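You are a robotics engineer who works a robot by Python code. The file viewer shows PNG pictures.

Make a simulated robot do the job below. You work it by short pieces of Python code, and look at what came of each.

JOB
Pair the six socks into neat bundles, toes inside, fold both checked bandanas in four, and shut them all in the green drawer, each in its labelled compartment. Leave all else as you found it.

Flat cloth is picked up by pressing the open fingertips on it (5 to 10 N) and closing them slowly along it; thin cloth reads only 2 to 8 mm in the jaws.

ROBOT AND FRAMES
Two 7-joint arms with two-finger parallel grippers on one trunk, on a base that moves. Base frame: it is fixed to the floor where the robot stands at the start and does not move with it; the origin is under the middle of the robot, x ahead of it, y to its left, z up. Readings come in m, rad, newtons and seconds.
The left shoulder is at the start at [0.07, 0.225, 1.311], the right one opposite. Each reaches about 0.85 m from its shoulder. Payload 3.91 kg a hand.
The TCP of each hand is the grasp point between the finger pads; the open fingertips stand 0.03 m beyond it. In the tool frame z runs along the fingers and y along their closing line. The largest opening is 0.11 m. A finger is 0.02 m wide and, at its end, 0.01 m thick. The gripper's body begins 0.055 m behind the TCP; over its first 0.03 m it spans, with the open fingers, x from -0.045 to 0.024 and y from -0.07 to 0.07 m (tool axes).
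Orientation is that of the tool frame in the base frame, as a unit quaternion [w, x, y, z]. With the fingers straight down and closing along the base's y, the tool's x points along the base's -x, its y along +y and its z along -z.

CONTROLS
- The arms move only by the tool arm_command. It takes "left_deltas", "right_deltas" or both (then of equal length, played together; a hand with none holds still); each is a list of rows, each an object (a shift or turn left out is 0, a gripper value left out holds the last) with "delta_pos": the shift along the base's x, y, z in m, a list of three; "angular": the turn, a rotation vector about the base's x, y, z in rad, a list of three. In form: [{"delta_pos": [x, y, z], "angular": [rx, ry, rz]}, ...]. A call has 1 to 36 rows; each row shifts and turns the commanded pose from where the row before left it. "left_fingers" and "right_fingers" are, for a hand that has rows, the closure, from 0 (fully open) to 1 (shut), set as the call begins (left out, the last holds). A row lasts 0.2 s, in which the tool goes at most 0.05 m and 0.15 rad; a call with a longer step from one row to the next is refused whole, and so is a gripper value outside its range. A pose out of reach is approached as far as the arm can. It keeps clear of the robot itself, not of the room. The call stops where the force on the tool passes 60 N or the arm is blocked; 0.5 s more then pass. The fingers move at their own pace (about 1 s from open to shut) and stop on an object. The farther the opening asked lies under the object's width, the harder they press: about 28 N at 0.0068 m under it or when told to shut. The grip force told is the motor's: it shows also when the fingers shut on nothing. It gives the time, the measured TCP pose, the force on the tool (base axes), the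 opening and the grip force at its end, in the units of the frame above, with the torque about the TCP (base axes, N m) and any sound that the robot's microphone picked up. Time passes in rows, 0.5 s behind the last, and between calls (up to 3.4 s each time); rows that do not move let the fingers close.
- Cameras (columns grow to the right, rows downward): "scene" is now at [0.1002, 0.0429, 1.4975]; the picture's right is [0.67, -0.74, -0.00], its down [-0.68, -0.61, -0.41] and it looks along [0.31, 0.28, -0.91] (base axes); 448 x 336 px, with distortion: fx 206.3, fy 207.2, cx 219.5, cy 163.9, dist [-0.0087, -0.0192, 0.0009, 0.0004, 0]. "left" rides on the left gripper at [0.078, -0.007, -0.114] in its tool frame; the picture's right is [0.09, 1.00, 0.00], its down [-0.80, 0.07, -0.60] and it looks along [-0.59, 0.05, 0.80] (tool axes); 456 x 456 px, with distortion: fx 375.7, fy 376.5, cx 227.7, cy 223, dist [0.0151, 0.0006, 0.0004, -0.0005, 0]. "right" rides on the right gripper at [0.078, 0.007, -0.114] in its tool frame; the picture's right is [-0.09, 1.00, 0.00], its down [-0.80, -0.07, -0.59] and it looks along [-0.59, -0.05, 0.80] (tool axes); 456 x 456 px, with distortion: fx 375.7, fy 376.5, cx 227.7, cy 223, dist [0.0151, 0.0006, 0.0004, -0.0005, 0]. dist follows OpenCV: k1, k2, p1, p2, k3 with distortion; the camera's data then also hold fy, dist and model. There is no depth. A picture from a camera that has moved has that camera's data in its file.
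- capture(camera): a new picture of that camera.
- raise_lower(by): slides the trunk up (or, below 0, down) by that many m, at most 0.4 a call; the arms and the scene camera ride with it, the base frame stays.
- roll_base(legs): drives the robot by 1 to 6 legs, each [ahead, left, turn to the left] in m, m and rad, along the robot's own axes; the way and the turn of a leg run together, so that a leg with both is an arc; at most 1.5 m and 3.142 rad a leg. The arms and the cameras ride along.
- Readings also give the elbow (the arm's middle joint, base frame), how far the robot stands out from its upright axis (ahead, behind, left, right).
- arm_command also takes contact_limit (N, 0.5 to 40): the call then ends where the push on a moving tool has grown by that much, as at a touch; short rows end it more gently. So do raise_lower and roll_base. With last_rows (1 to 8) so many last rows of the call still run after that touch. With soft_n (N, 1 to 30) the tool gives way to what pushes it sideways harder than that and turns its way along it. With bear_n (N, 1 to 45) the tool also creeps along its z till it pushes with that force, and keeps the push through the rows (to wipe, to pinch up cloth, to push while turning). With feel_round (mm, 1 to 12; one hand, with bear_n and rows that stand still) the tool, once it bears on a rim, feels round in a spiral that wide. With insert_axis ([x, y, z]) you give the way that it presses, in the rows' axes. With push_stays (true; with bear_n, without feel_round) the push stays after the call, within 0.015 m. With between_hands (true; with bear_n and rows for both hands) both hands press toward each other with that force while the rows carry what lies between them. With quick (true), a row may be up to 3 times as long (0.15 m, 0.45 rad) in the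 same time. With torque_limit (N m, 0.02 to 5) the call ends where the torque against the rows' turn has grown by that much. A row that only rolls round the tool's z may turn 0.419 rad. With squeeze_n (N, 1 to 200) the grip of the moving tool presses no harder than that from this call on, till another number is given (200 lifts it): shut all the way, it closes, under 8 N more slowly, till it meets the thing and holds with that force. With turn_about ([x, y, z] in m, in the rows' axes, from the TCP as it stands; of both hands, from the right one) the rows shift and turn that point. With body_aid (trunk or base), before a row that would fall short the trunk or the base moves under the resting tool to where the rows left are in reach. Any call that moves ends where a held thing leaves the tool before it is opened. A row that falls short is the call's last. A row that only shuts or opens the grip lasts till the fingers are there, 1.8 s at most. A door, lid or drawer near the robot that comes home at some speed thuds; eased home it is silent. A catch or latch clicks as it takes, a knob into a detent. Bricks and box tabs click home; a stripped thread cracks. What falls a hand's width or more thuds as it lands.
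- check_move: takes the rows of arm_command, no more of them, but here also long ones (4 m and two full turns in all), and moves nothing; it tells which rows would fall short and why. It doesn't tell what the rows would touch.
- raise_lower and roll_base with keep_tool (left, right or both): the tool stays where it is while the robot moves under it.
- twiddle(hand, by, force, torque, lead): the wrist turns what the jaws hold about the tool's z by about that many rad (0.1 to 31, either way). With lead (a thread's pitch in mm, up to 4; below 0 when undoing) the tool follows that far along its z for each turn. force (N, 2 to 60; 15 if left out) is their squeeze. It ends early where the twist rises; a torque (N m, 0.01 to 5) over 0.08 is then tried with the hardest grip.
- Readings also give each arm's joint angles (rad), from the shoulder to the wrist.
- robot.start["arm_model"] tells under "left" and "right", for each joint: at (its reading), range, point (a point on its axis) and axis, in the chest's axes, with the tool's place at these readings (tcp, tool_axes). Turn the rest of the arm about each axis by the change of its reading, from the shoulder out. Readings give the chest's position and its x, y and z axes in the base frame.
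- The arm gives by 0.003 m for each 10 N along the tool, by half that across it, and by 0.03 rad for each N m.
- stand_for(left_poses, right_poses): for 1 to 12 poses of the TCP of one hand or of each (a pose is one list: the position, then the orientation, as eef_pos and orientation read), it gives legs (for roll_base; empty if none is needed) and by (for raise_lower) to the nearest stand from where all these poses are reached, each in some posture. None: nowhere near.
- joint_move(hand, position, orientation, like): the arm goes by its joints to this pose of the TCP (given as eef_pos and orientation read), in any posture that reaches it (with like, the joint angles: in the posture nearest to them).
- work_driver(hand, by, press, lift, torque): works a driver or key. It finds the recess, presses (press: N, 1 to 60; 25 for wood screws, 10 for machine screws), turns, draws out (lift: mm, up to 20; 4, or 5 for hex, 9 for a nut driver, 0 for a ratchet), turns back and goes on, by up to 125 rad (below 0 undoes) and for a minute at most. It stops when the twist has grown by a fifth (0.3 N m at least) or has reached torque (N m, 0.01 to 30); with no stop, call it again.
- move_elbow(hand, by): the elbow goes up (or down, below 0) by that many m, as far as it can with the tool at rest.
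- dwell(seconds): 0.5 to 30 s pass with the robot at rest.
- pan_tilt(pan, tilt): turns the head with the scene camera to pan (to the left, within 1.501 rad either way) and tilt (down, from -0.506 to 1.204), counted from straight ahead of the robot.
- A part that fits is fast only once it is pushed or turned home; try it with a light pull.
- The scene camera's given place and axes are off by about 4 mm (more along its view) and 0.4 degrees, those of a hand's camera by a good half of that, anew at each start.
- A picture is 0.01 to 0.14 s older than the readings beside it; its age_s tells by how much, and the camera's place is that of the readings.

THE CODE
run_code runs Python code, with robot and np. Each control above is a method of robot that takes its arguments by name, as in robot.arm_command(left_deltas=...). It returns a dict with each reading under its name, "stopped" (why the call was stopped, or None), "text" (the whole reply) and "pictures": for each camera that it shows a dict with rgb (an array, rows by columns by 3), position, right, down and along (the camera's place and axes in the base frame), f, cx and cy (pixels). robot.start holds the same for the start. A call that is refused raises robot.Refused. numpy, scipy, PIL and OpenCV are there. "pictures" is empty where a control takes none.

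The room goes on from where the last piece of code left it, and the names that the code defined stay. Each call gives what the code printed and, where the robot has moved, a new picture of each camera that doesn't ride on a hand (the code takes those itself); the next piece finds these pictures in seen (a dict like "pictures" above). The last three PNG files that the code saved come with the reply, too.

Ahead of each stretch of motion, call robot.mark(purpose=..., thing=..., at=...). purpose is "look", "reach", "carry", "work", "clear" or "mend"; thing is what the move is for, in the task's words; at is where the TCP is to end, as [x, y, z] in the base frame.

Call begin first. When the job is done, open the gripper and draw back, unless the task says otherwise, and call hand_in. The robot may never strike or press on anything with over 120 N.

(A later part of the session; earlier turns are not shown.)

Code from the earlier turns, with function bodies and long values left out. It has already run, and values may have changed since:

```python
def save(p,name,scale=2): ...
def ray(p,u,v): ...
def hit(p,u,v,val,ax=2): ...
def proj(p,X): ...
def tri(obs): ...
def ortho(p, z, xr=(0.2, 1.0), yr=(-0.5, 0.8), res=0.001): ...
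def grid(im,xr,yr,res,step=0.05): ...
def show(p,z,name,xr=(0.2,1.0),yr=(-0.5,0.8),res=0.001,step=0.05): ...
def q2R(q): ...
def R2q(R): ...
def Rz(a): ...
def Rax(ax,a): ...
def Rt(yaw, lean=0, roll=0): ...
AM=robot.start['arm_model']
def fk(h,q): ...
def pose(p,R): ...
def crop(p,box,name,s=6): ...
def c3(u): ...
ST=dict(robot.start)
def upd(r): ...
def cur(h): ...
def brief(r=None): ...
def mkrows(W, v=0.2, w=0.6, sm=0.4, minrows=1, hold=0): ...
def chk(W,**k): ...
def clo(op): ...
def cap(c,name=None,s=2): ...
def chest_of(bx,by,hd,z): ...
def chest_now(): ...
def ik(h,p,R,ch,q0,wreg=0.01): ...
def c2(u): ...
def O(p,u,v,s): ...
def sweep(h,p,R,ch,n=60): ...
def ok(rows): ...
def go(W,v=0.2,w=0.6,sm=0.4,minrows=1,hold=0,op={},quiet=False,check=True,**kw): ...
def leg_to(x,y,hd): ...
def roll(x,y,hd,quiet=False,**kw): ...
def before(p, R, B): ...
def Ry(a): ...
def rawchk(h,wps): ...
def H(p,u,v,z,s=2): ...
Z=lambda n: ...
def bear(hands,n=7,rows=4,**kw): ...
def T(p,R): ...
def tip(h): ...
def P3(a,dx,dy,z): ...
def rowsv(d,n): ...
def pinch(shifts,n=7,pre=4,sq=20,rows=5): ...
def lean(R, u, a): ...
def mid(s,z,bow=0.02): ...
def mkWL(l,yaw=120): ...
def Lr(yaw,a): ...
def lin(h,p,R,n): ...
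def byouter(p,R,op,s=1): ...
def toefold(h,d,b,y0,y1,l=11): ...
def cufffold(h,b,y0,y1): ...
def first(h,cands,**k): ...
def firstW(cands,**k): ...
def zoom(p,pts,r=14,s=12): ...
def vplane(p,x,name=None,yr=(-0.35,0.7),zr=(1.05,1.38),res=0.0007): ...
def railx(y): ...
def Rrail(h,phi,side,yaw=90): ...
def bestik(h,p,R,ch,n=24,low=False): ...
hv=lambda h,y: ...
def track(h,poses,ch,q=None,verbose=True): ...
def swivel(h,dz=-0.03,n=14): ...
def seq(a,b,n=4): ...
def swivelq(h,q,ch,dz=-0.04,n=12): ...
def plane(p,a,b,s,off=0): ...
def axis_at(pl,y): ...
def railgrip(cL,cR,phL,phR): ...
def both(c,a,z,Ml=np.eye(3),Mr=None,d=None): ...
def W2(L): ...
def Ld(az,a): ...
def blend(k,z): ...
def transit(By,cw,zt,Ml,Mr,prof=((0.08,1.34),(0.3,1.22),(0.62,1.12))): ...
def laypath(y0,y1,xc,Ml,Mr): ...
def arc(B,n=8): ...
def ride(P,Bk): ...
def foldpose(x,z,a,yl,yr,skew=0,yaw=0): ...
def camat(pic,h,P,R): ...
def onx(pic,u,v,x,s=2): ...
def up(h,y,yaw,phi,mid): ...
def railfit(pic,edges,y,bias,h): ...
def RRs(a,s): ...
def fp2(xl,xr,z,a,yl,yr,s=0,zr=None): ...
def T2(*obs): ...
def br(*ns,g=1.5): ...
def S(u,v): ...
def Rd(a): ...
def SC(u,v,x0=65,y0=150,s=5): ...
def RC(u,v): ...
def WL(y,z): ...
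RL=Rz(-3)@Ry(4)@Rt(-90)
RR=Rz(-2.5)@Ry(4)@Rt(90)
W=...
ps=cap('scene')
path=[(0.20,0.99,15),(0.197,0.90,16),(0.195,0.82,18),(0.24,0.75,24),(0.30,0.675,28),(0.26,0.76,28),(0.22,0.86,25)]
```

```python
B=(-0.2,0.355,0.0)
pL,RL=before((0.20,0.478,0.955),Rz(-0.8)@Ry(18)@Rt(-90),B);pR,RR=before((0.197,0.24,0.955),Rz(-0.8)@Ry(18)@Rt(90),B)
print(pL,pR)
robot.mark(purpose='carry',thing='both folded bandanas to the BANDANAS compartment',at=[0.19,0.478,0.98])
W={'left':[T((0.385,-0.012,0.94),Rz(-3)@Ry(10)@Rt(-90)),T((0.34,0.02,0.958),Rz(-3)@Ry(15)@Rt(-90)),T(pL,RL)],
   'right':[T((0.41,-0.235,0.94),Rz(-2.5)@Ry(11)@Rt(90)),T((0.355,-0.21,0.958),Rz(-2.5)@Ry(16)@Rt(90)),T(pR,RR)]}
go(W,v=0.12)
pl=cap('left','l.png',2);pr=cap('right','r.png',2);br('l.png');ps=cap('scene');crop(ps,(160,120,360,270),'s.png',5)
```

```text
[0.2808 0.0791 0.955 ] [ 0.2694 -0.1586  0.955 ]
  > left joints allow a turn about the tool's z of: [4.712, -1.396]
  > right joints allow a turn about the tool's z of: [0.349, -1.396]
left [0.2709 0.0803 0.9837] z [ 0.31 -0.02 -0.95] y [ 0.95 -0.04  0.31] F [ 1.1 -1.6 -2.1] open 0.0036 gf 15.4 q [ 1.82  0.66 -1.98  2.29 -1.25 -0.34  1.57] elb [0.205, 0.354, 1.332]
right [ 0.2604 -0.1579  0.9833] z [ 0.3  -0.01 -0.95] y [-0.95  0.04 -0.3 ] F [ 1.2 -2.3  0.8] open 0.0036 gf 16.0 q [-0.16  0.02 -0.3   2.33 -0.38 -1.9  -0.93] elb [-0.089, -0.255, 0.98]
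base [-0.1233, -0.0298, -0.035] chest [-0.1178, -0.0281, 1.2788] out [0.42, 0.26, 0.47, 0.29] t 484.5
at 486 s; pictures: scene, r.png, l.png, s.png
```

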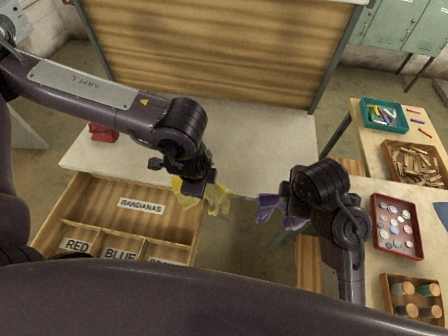

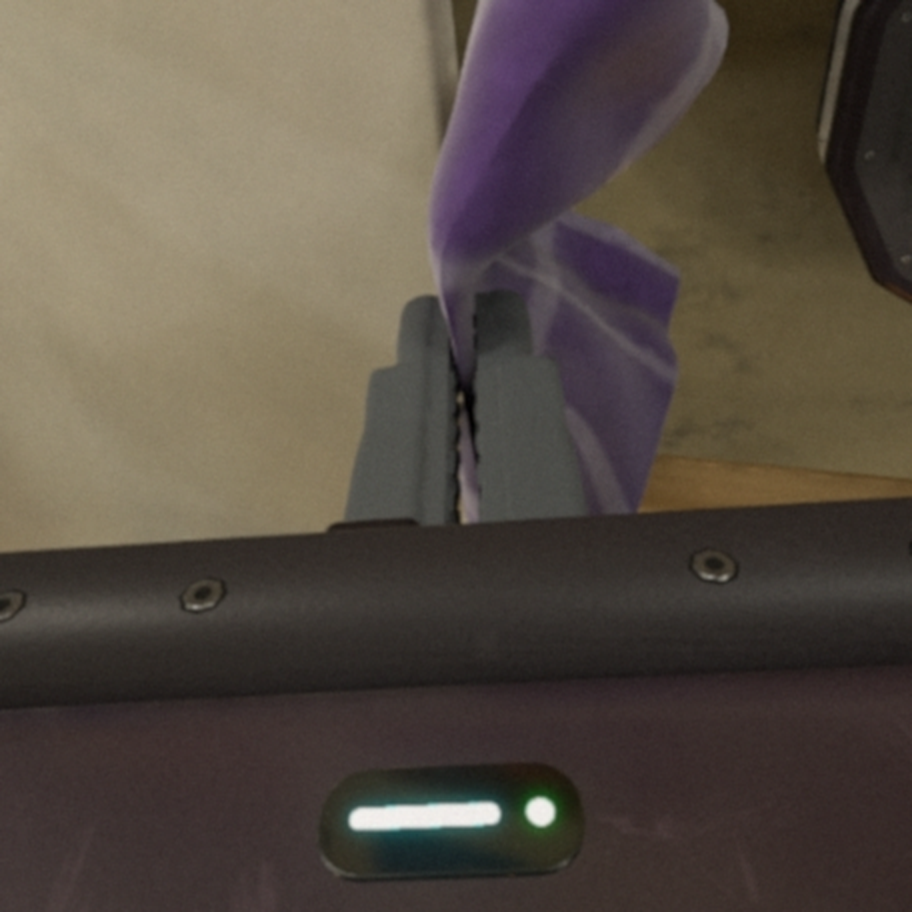

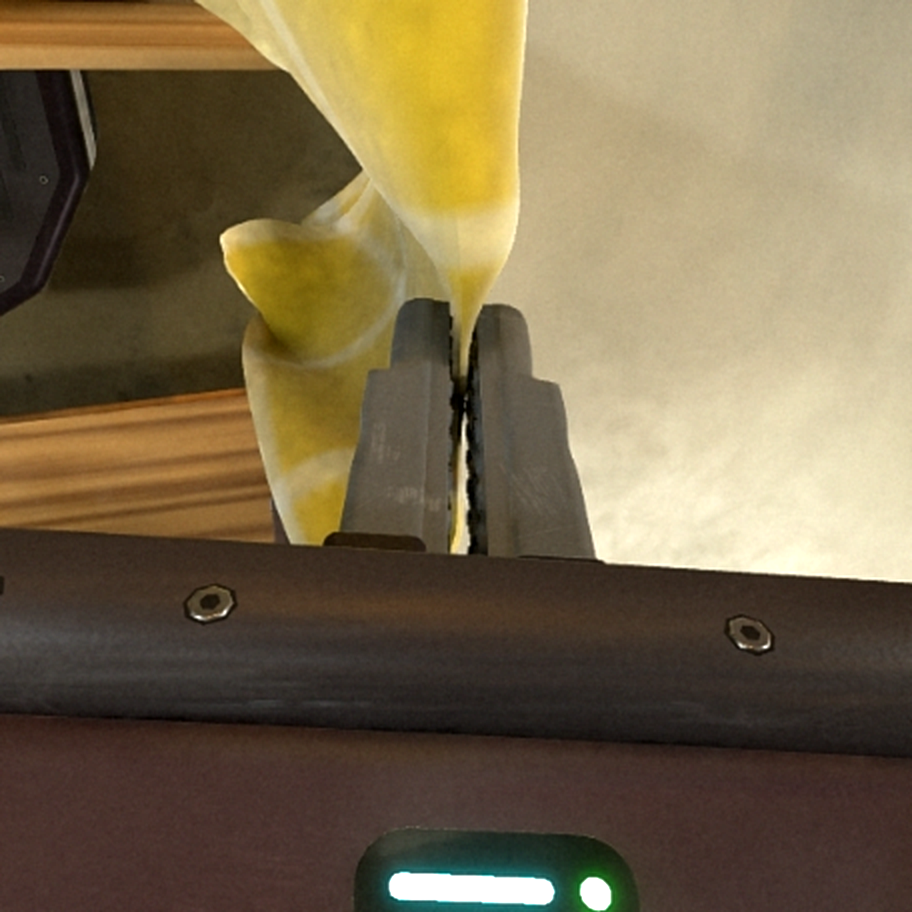

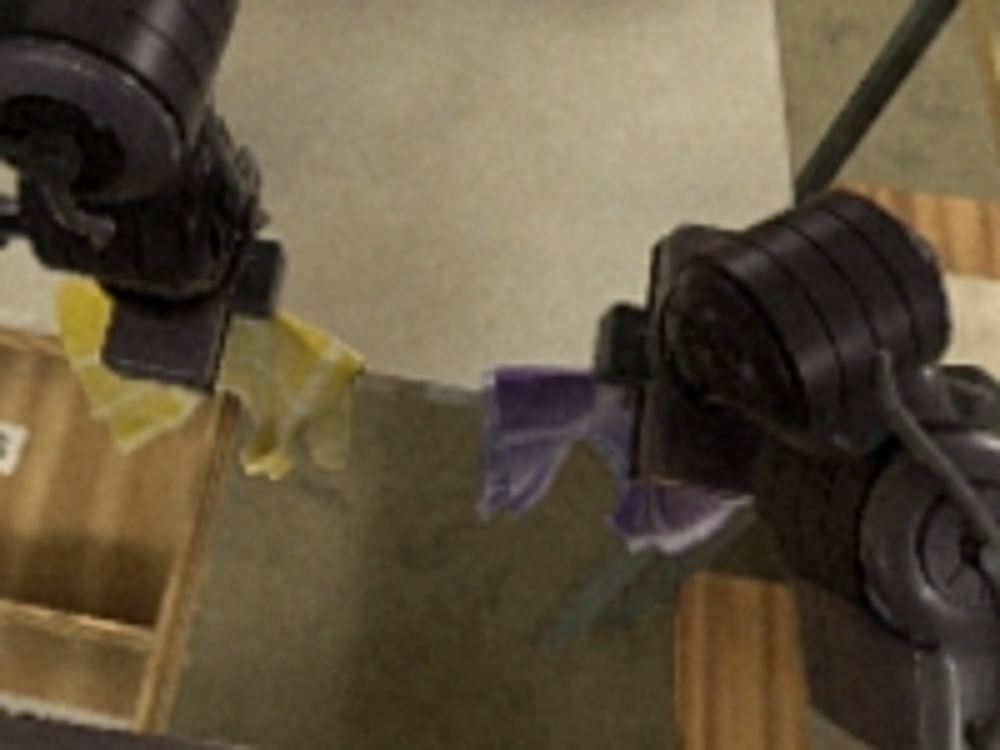

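```python
robot.mark(purpose='carry',thing='both folded bandanas to the BANDANAS compartment',at=[0.14,0.478,0.98])
roll(-0.25,0.355,0)
print(tip('left'),tip('right'))
pl=cap('left','l.png',2);pr=cap('right','r.png',2);br('l.png');ps=cap('scene','s.png',2)
```

```text
left [0.1425 0.4872 0.9834] z [ 0.31 -0.01 -0.95] y [ 0.95 -0.01  0.31] F [ 1.1  0.  -2.8] open 0.0036 gf 16.0 q [ 1.82  0.66 -1.98  2.28 -1.24 -0.34  1.57] elb [0.067, 0.759, 1.331]
right [0.1395 0.2495 0.9841] z [ 0.31 -0.01 -0.95] y [-0.95  0.01 -0.31] F [-0.6 -0.8 -0.7] open 0.0036 gf 15.7 q [-0.16  0.02 -0.3   2.33 -0.38 -1.9  -0.93] elb [-0.205, 0.14, 0.98]
base [-0.2479, 0.3623, 0.002] chest [-0.2428, 0.3659, 1.2788] out [0.42, 0.26, 0.47, 0.29] t 489.4
[0.1518 0.4869 0.9549] [0.1487 0.2493 0.9555]
at 491 s; pictures: scene, r.png, l.png, s.png
```

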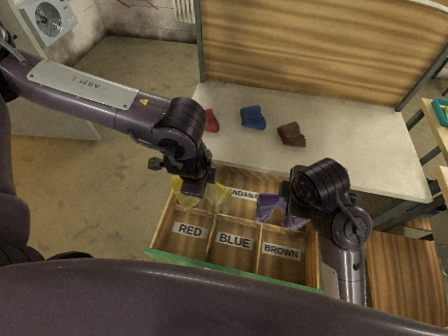

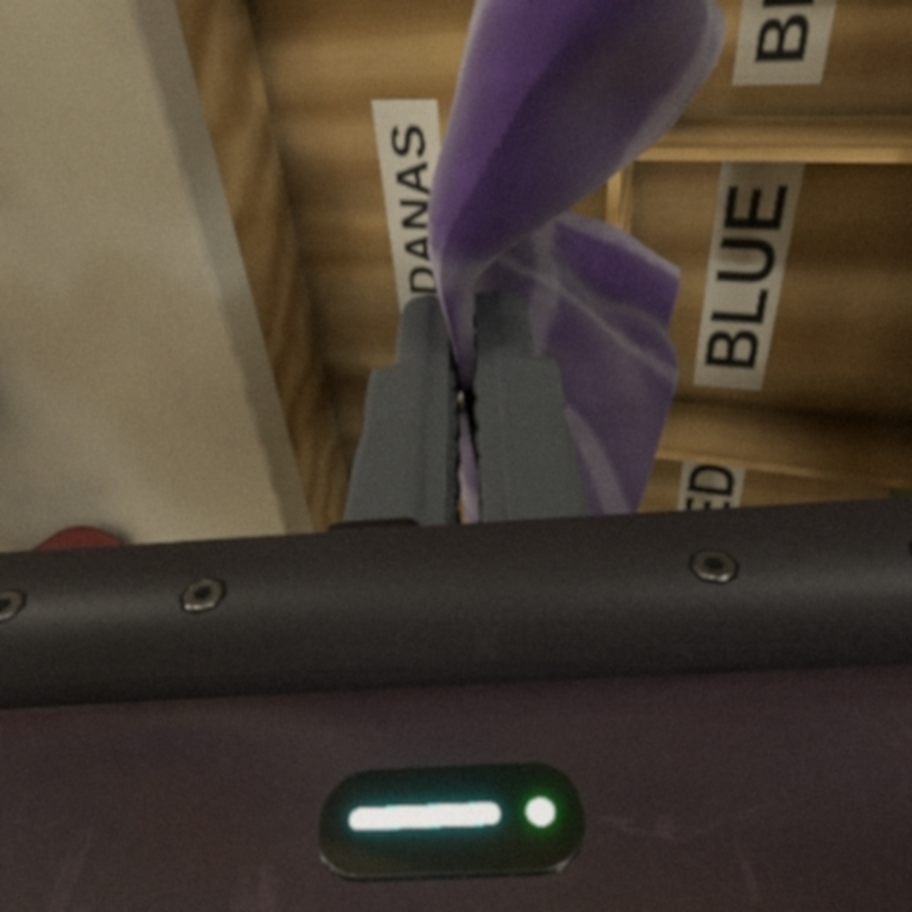

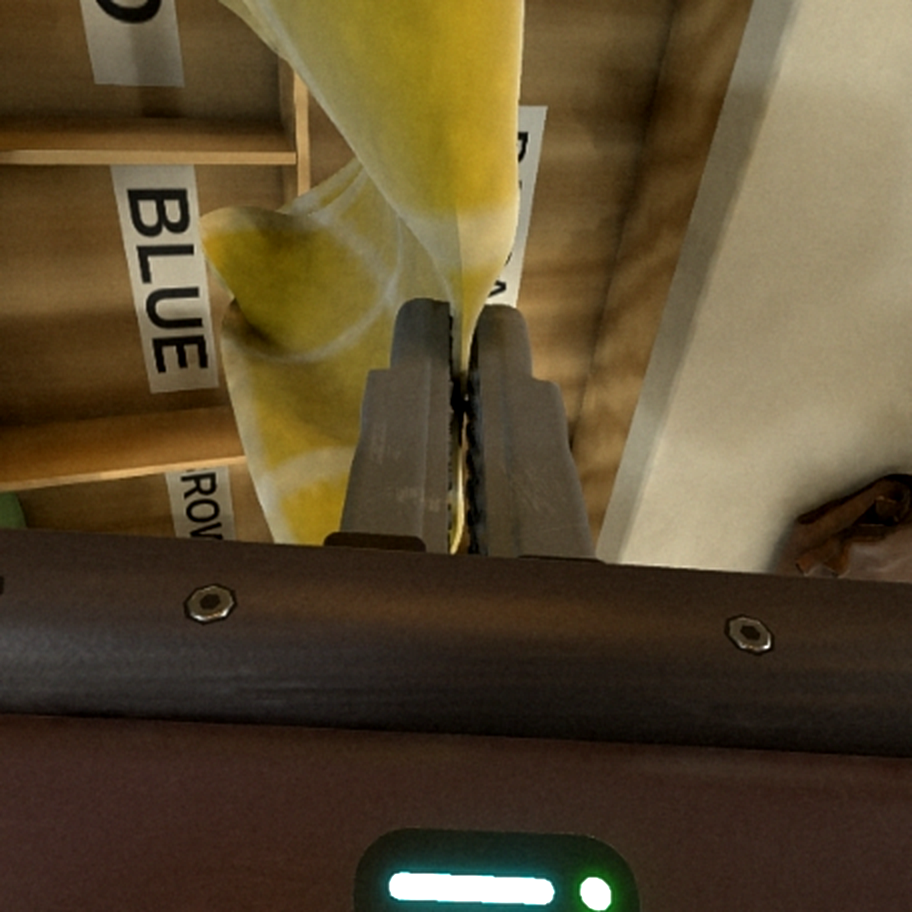

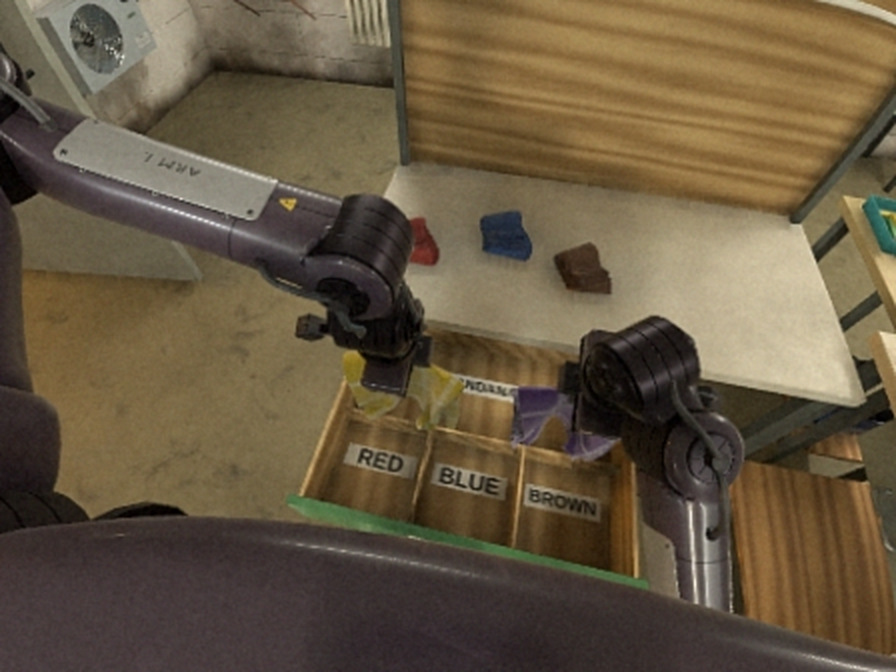

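```python
import cv2
best=[]
for z in np.arange(0.64,0.69,0.003):
    xr=(0.04,0.10);yr=(0.30,0.42)
    A=ortho(pl,z,xr,yr,0.0005).astype(np.float32).mean(2);Bm=ortho(pr,z,(xr[0]-0.008,xr[1]+0.008),yr,0.0005).astype(np.float32).mean(2)
    n=min(A.shape[1],Bm.shape[1]);m=cv2.matchTemplate(Bm[:,:n],A[:,:n],cv2.TM_CCOEFF_NORMED)
    best.append((round(z,3),round(float(m.max()),3),int(m.argmax())))
print(best)
z=max(best,key=lambda b:b[1])[0]
show(pl,z,'o1.png',xr=(-0.06,0.42),yr=(0.08,0.64),res=0.0007,step=0.05)
show(pr,z,'o2.png',xr=(-0.06,0.42),yr=(0.08,0.64),res=0.0007,step=0.05)
show(ps,0.712,'o3.png',xr=(-0.08,0.42),yr=(0.05,0.68),res=0.0007,step=0.05)
print(H(pl,296,157,0.712),H(pl,309,157,0.712),H(pr,636,155,0.712),H(pr,618,180,0.712),H(pr,630,180,0.712))
print('table edge',H(pl,775,5,0.801),H(pl,625,560,0.801),H(pr,135,5,0.801),H(pr,285,530,0.801))
print('underside',H(pl,752,5,0.772),H(pl,602,560,0.772),H(pr,180,5,0.772),H(pr,310,530,0.772))
print('rear wall foot',H(pl,672,5,z),H(pl,580,400,z),H(pr,250,5,z),H(pr,325,365,z))
```

```text
[(np.float64(0.64), 0.199, 20), (np.float64(0.643), 0.258, 20), (np.float64(0.646), 0.296, 20), (np.float64(0.649), 0.319, 20), (np.float64(0.652), 0.281, 20), (np.float64(0.655), 0.277, 20), (np.float64(0.658), 0.531, 20), (np.float64(0.661), 0.9, 20), (np.float64(0.664), 0.888, 20), (np.float64(0.667), 0.516, 20), (np.float64(0.67), 0.314, 20), (np.float64(0.673), 0.359, 20), (np.float64(0.676), 0.393, 20), (np.float64(0.679), 0.377, 19), (np.float64(0.682), 0.346, 19), (np.float64(0.685), 0.284, 19), (np.float64(0.688), 0.3, 19)]
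[0.1523 0.4527 0.712 ] [0.1585 0.4526 0.712 ] [0.1391 0.2808 0.712 ] [0.1473 0.2925 0.712 ] [0.1415 0.2925 0.712 ]
table edge [0.3315 0.5348 0.801 ] [0.3403 0.2204 0.801 ] [0.3271 0.1959 0.801 ] [0.3348 0.4794 0.801 ]
underside [0.3428 0.5312 0.772 ] [0.3447 0.1904 0.772 ] [0.3273 0.1995 0.772 ] [0.3384 0.5065 0.772 ]
rear wall foot [0.374  0.5172 0.661 ] [0.369  0.2502 0.661 ] [0.3615 0.2117 0.661 ] [0.3673 0.4452 0.661 ]
at 491 s; pictures: o1.png, o2.png, o3.png
```

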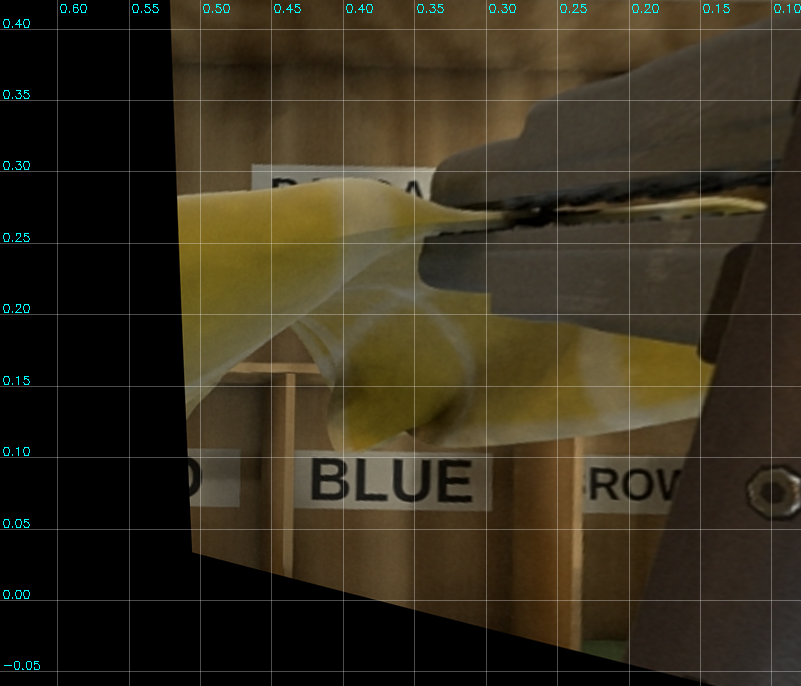

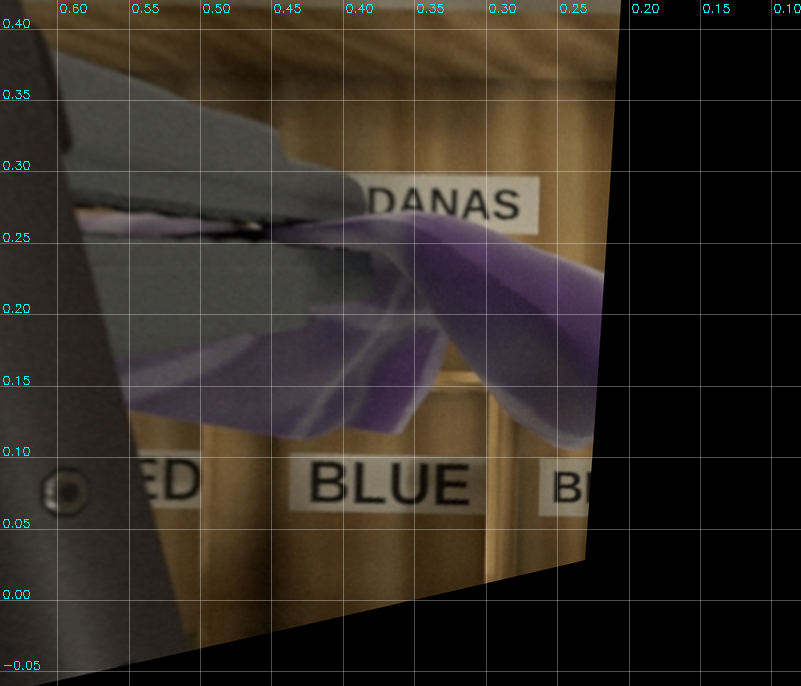

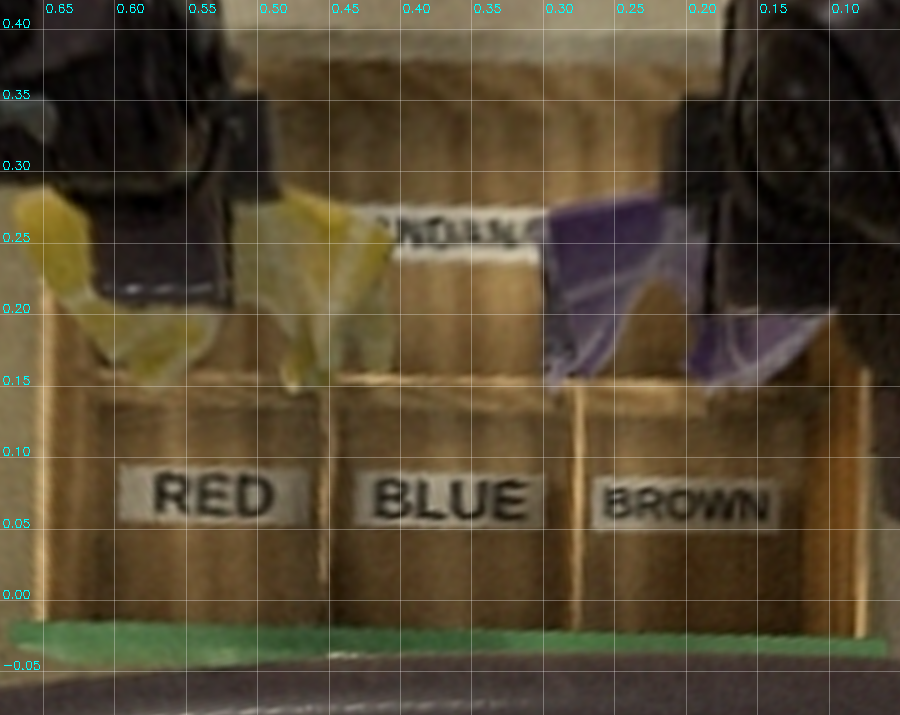

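```python
def dp(x,z,a,yl=0.485,yr=0.247):
    return T((x+0.002,yl,z),Rz(-0.8)@Ry(a)@Rt(-90)),T((x-0.001,yr,z),Rz(-0.8)@Ry(a)@Rt(90))
robot.mark(purpose='carry',thing='both folded bandanas into the BANDANAS compartment',at=[0.285,0.485,0.71])
W=W2([dp(0.112,0.875,18),dp(0.138,0.82,20),dp(0.20,0.778,24)])
go(W,v=[0.1,0.08,0.07])
pl=cap('left','l.png',2);pr=cap('right','r.png',2);br('l.png');ps=cap('scene');crop(ps,(140,150,340,300),'s.png',5)
```

```text
> left joints allow a turn about the tool's z of: [4.363, -5.061]
  > right joints allow a turn about the tool's z of: [2.618, -4.363]
left [0.1898 0.4842 0.8054] z [ 0.4  -0.01 -0.91] y [ 0.91 -0.01  0.4 ] F [ 1.5  0.2 -0.6] open 0.0036 gf 15.2 q [ 1.4   0.54 -2.19  1.83 -0.73 -0.7   1.13] elb [0.084, 0.729, 1.223]
right [0.1873 0.246  0.805 ] z [ 0.4  -0.   -0.92] y [-0.92  0.02 -0.4 ] F [-2.1 -0.4  1.2] open 0.0036 gf 16.2 q [-0.02  0.46 -0.61  1.87 -0.28 -1.24 -0.55] elb [-0.165, 0.016, 1.005]
base [-0.248, 0.3624, 0.002] chest [-0.2419, 0.3647, 1.2787] out [0.46, 0.26, 0.44, 0.42] t 495.0
at 495 s; pictures: scene, r.png, l.png, s.png
```

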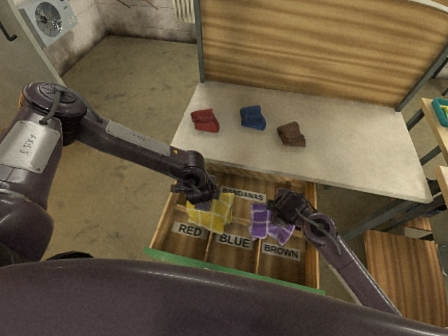

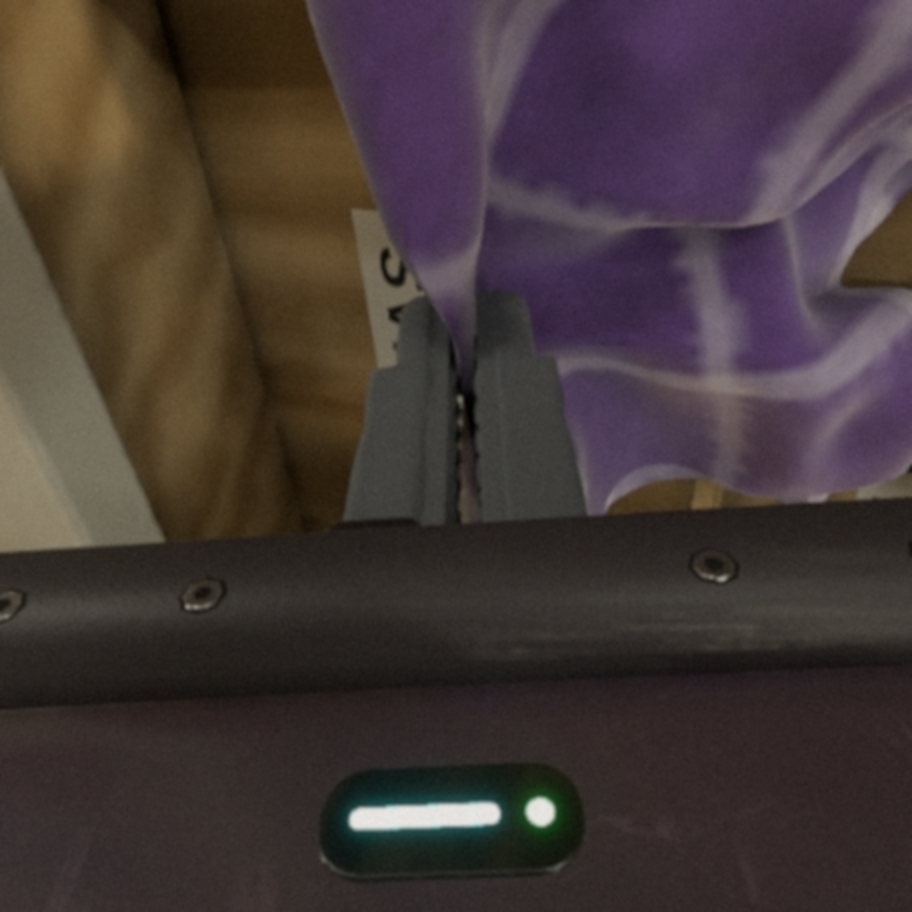

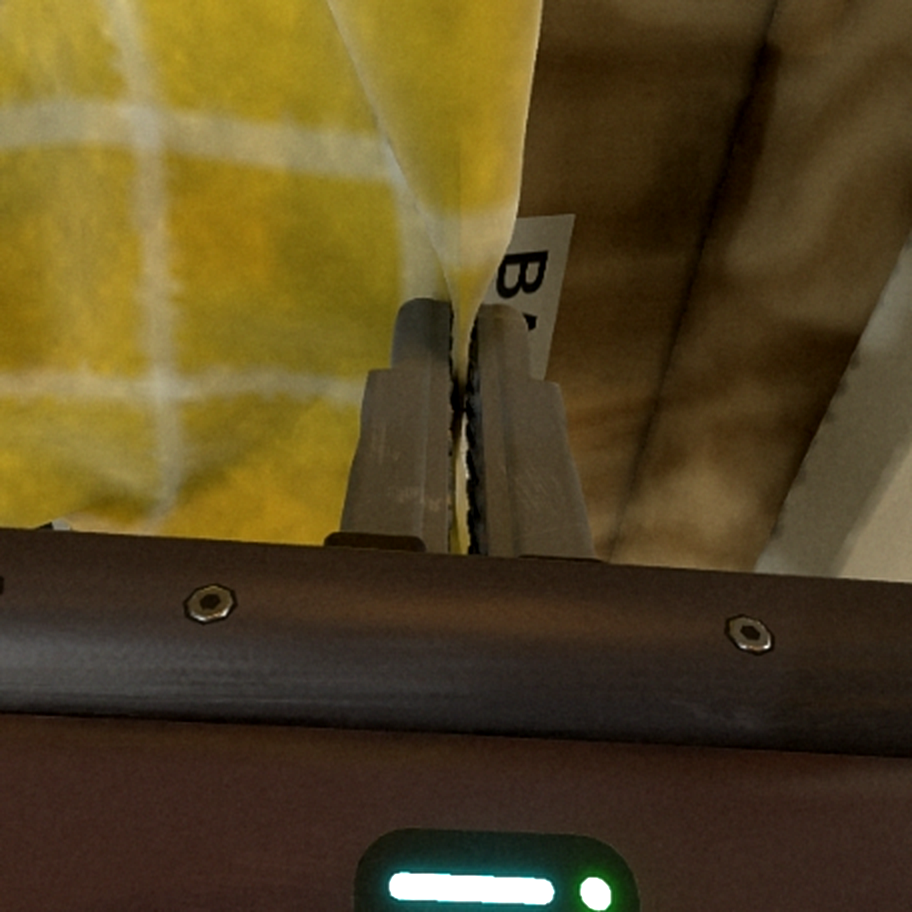

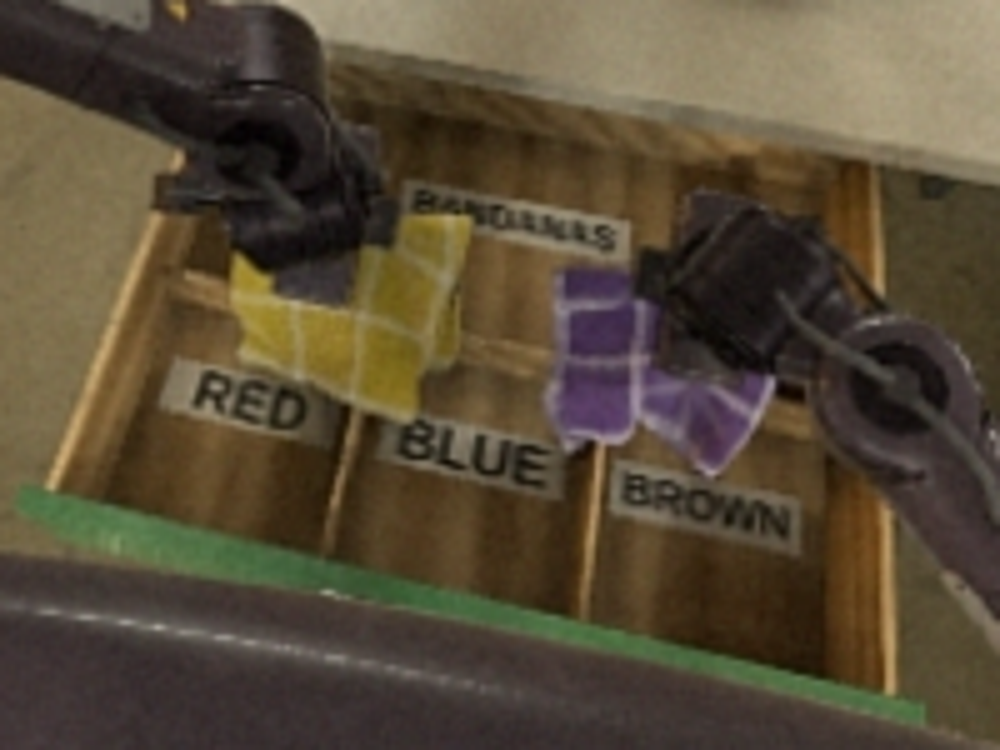

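```python
W=W2([dp(0.245,0.745,26),dp(0.283,0.712,28)])
go(W,v=0.06)
pl=cap('left','l.png',2);pr=cap('right','r.png',2);br('l.png');ps=cap('scene');crop(ps,(140,150,340,300),'s.png',5)
```

```text
> left joints allow a turn about the tool's z of: [4.189, -4.712]
  > right joints allow a turn about the tool's z of: [1.92, -4.189]
left [0.271  0.4858 0.738 ] z [ 0.47 -0.01 -0.88] y [ 0.88 -0.01  0.47] F [2.1 0.2 0.3] open 0.0036 gf 15.4 q [ 1.24  0.42 -2.18  1.42 -0.47 -0.6   0.87] elb [0.086, 0.697, 1.177]
right [0.2674 0.248  0.7382] z [ 0.47 -0.01 -0.88] y [-0.88  0.01 -0.47] F [-1.6 -0.5  2.6] open 0.0036 gf 16.1 q [ 0.23  0.39 -0.78  1.44 -0.13 -0.98 -0.6 ] elb [-0.1, 0.038, 1.007]
base [-0.248, 0.3624, 0.002] chest [-0.2413, 0.3647, 1.279] out [0.54, 0.26, 0.41, 0.41] t 497.6
at 498 s; pictures: scene, r.png, l.png, s.png
```

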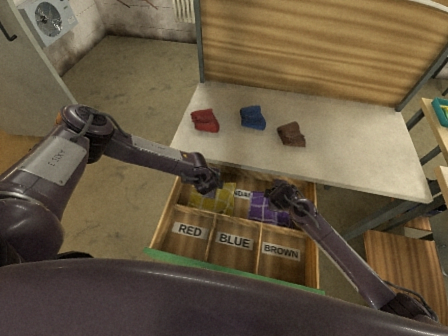

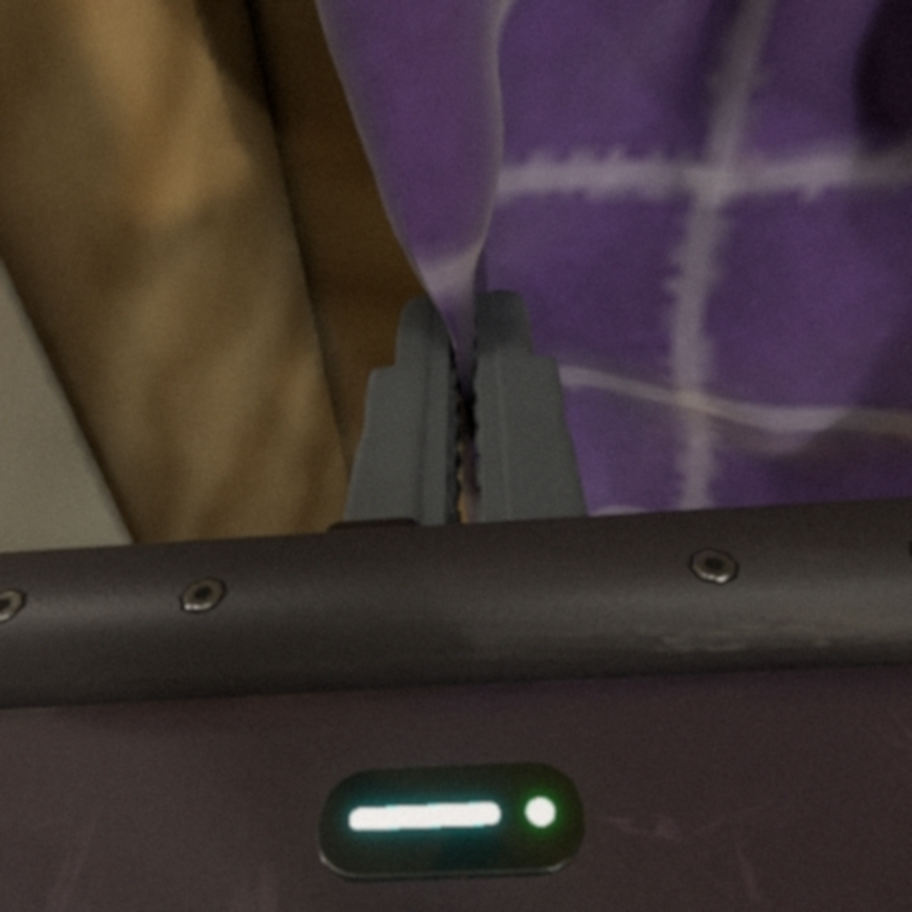

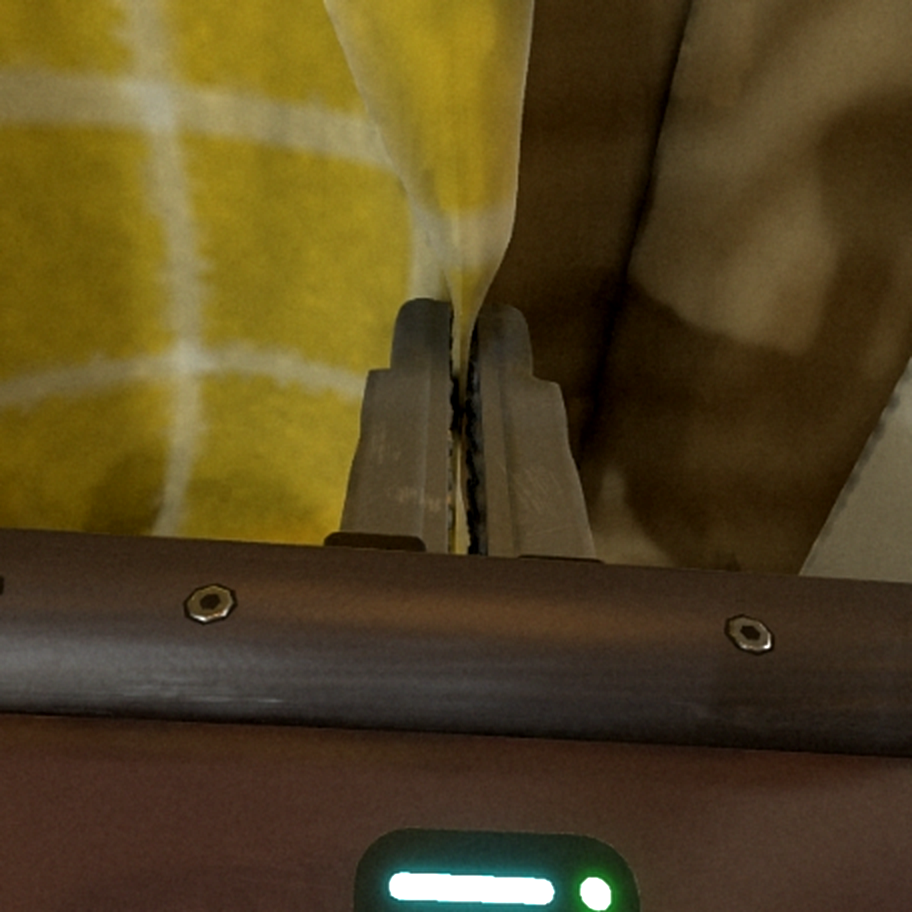

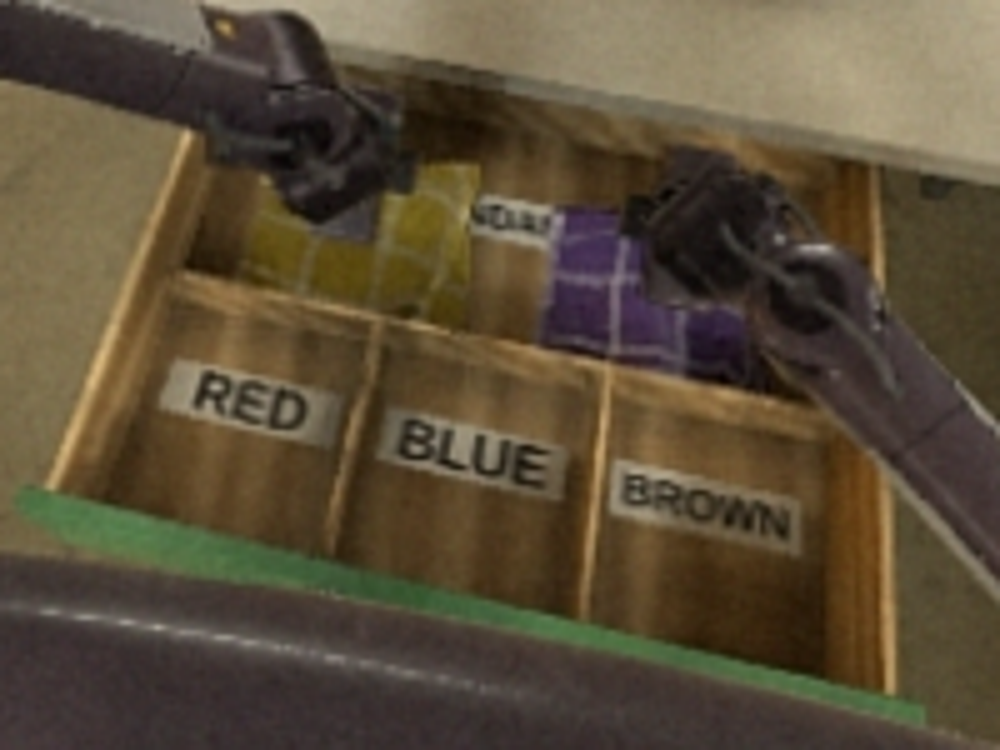

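```python
W=W2([dp(0.297,0.693,30),dp(0.304,0.679,30.5)])
r=go(W,v=0.025,contact_limit=9)
print(tip('left'),tip('right'))
pl=cap('left','l.png',2);pr=cap('right','r.png',2);br('l.png');ps=cap('scene');crop(ps,(140,150,340,300),'s.png',5)
```

```text
> left joints allow a turn about the tool's z of: [4.189, -4.712]
  > right joints allow a turn about the tool's z of: [1.92, -4.189]
left [0.2914 0.4847 0.7057] z [ 0.5  -0.   -0.87] y [ 0.87 -0.01  0.5 ] F [ 1.2 -1.8  1. ] open 0.0036 gf 15.5 q [ 1.14  0.36 -2.16  1.23 -0.39 -0.57  0.78] elb [0.08, 0.678, 1.149]
right [0.2877 0.2467 0.7051] z [ 0.51 -0.01 -0.86] y [-0.86  0.01 -0.51] F [-1.8 -1.4  1.7] open 0.0036 gf 15.5 q [ 0.29  0.35 -0.85  1.26 -0.05 -0.84 -0.62] elb [-0.082, 0.052, 1.008]
base [-0.248, 0.3624, 0.002] chest [-0.2414, 0.3647, 1.2792] out [0.56, 0.26, 0.4, 0.39] t 500.6
[0.3064 0.4846 0.6797] [0.3029 0.2465 0.6792]
at 501 s; pictures: scene, r.png, l.png, s.png
```

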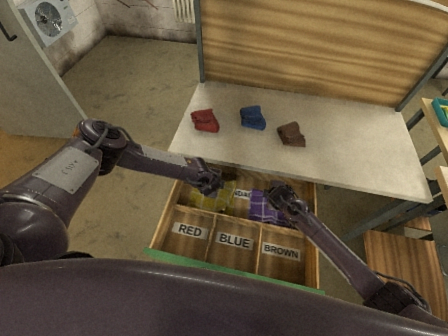

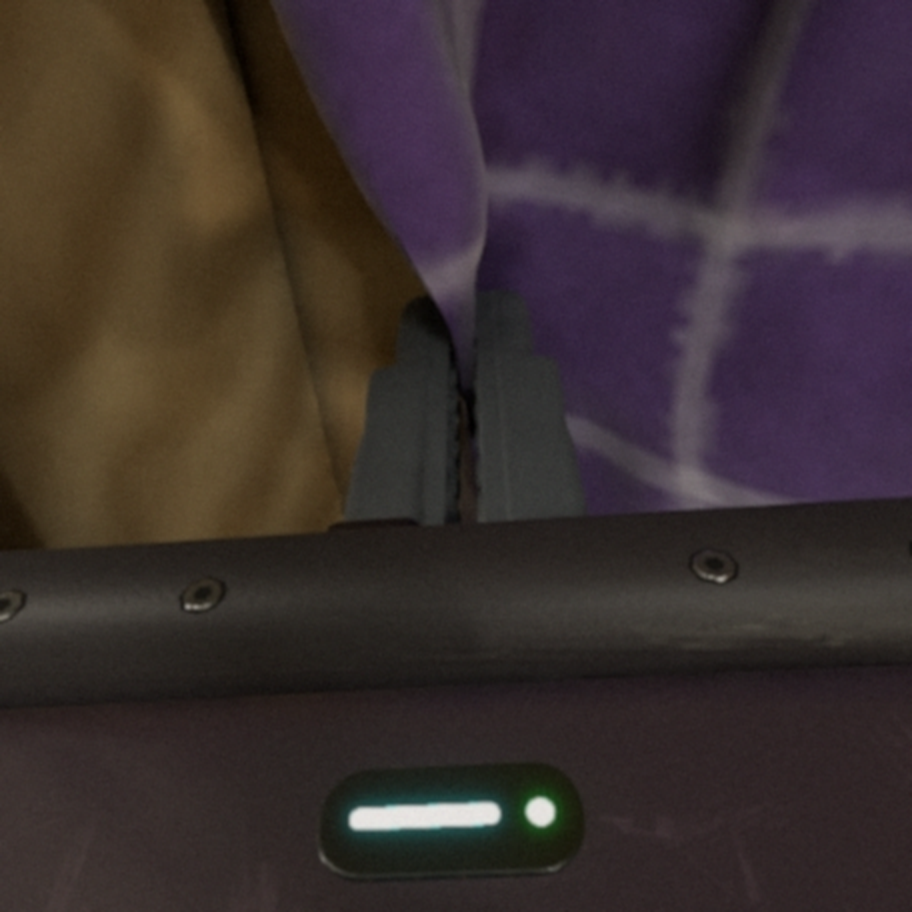

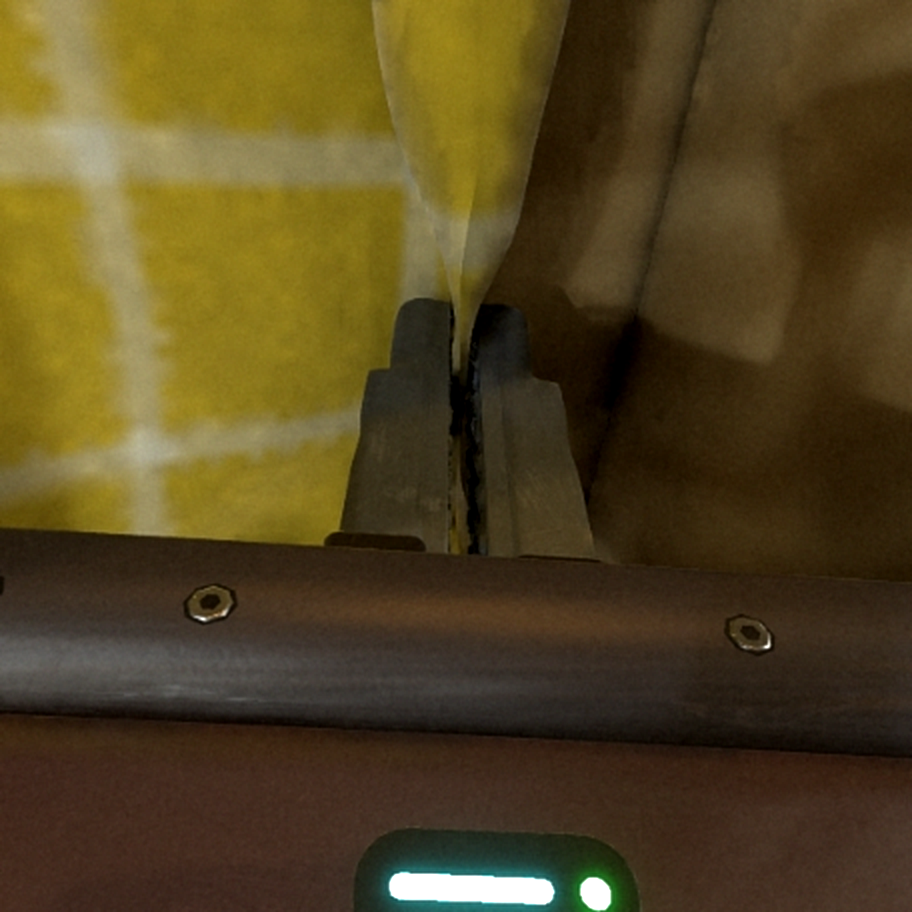

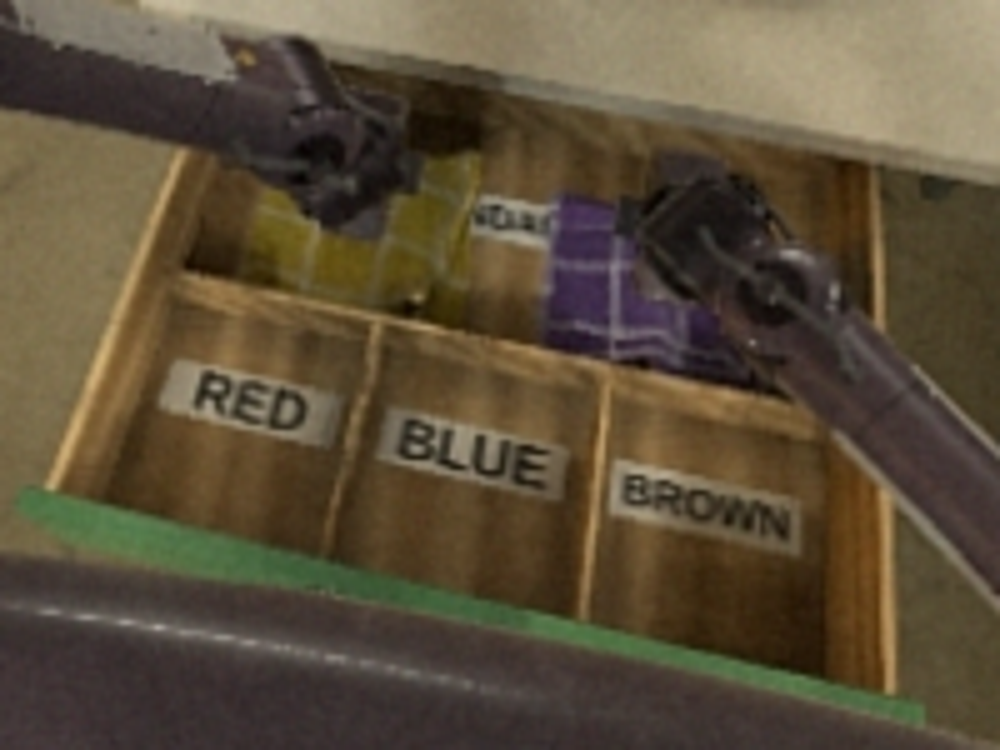

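```python
robot.mark(purpose='clear',thing='both bandanas',at=[0.225,0.485,0.86])
go(W2([dp(0.304,0.686,30.5)]),v=0.01,minrows=5,op={'left':0.04,'right':0.04},quiet=True)
pl0=cap('left');pr0=cap('right')
go(W2([dp(0.29,0.725,30),dp(0.24,0.84,20)]),v=[0.08,0.15],op={'left':0.06,'right':0.06})
pl=cap('left','l.png',2);pr=cap('right','r.png',2);br('l.png');ps=cap('scene');crop(ps,(140,150,340,300),'s.png',5)
```

```text
> left joints allow a turn about the tool's z of: [4.363, -2.094]
  > right joints allow a turn about the tool's z of: [5.411, -3.142]
left [0.2322 0.4853 0.8686] z [ 0.35 -0.01 -0.94] y [ 0.94 -0.    0.35] F [ 1.4 -0.4 -1.2] open 0.0598 gf 0.1 q [ 1.43  0.61 -1.94  1.81 -1.   -0.54  1.11] elb [0.077, 0.747, 1.236]
right [0.229  0.2479 0.8683] z [ 0.34 -0.01 -0.94] y [-0.94  0.02 -0.34] F [ 0.6  0.7 -1.3] open 0.0595 gf 0.1 q [ 0.03  0.16 -0.31  1.86 -0.56 -1.5  -0.65] elb [-0.15, 0.0991, 0.982]
base [-0.248, 0.3624, 0.002] chest [-0.2417, 0.3651, 1.2783] out [0.53, 0.26, 0.46, 0.33] t 505.1
at 505 s; pictures: scene, r.png, l.png, s.png
```

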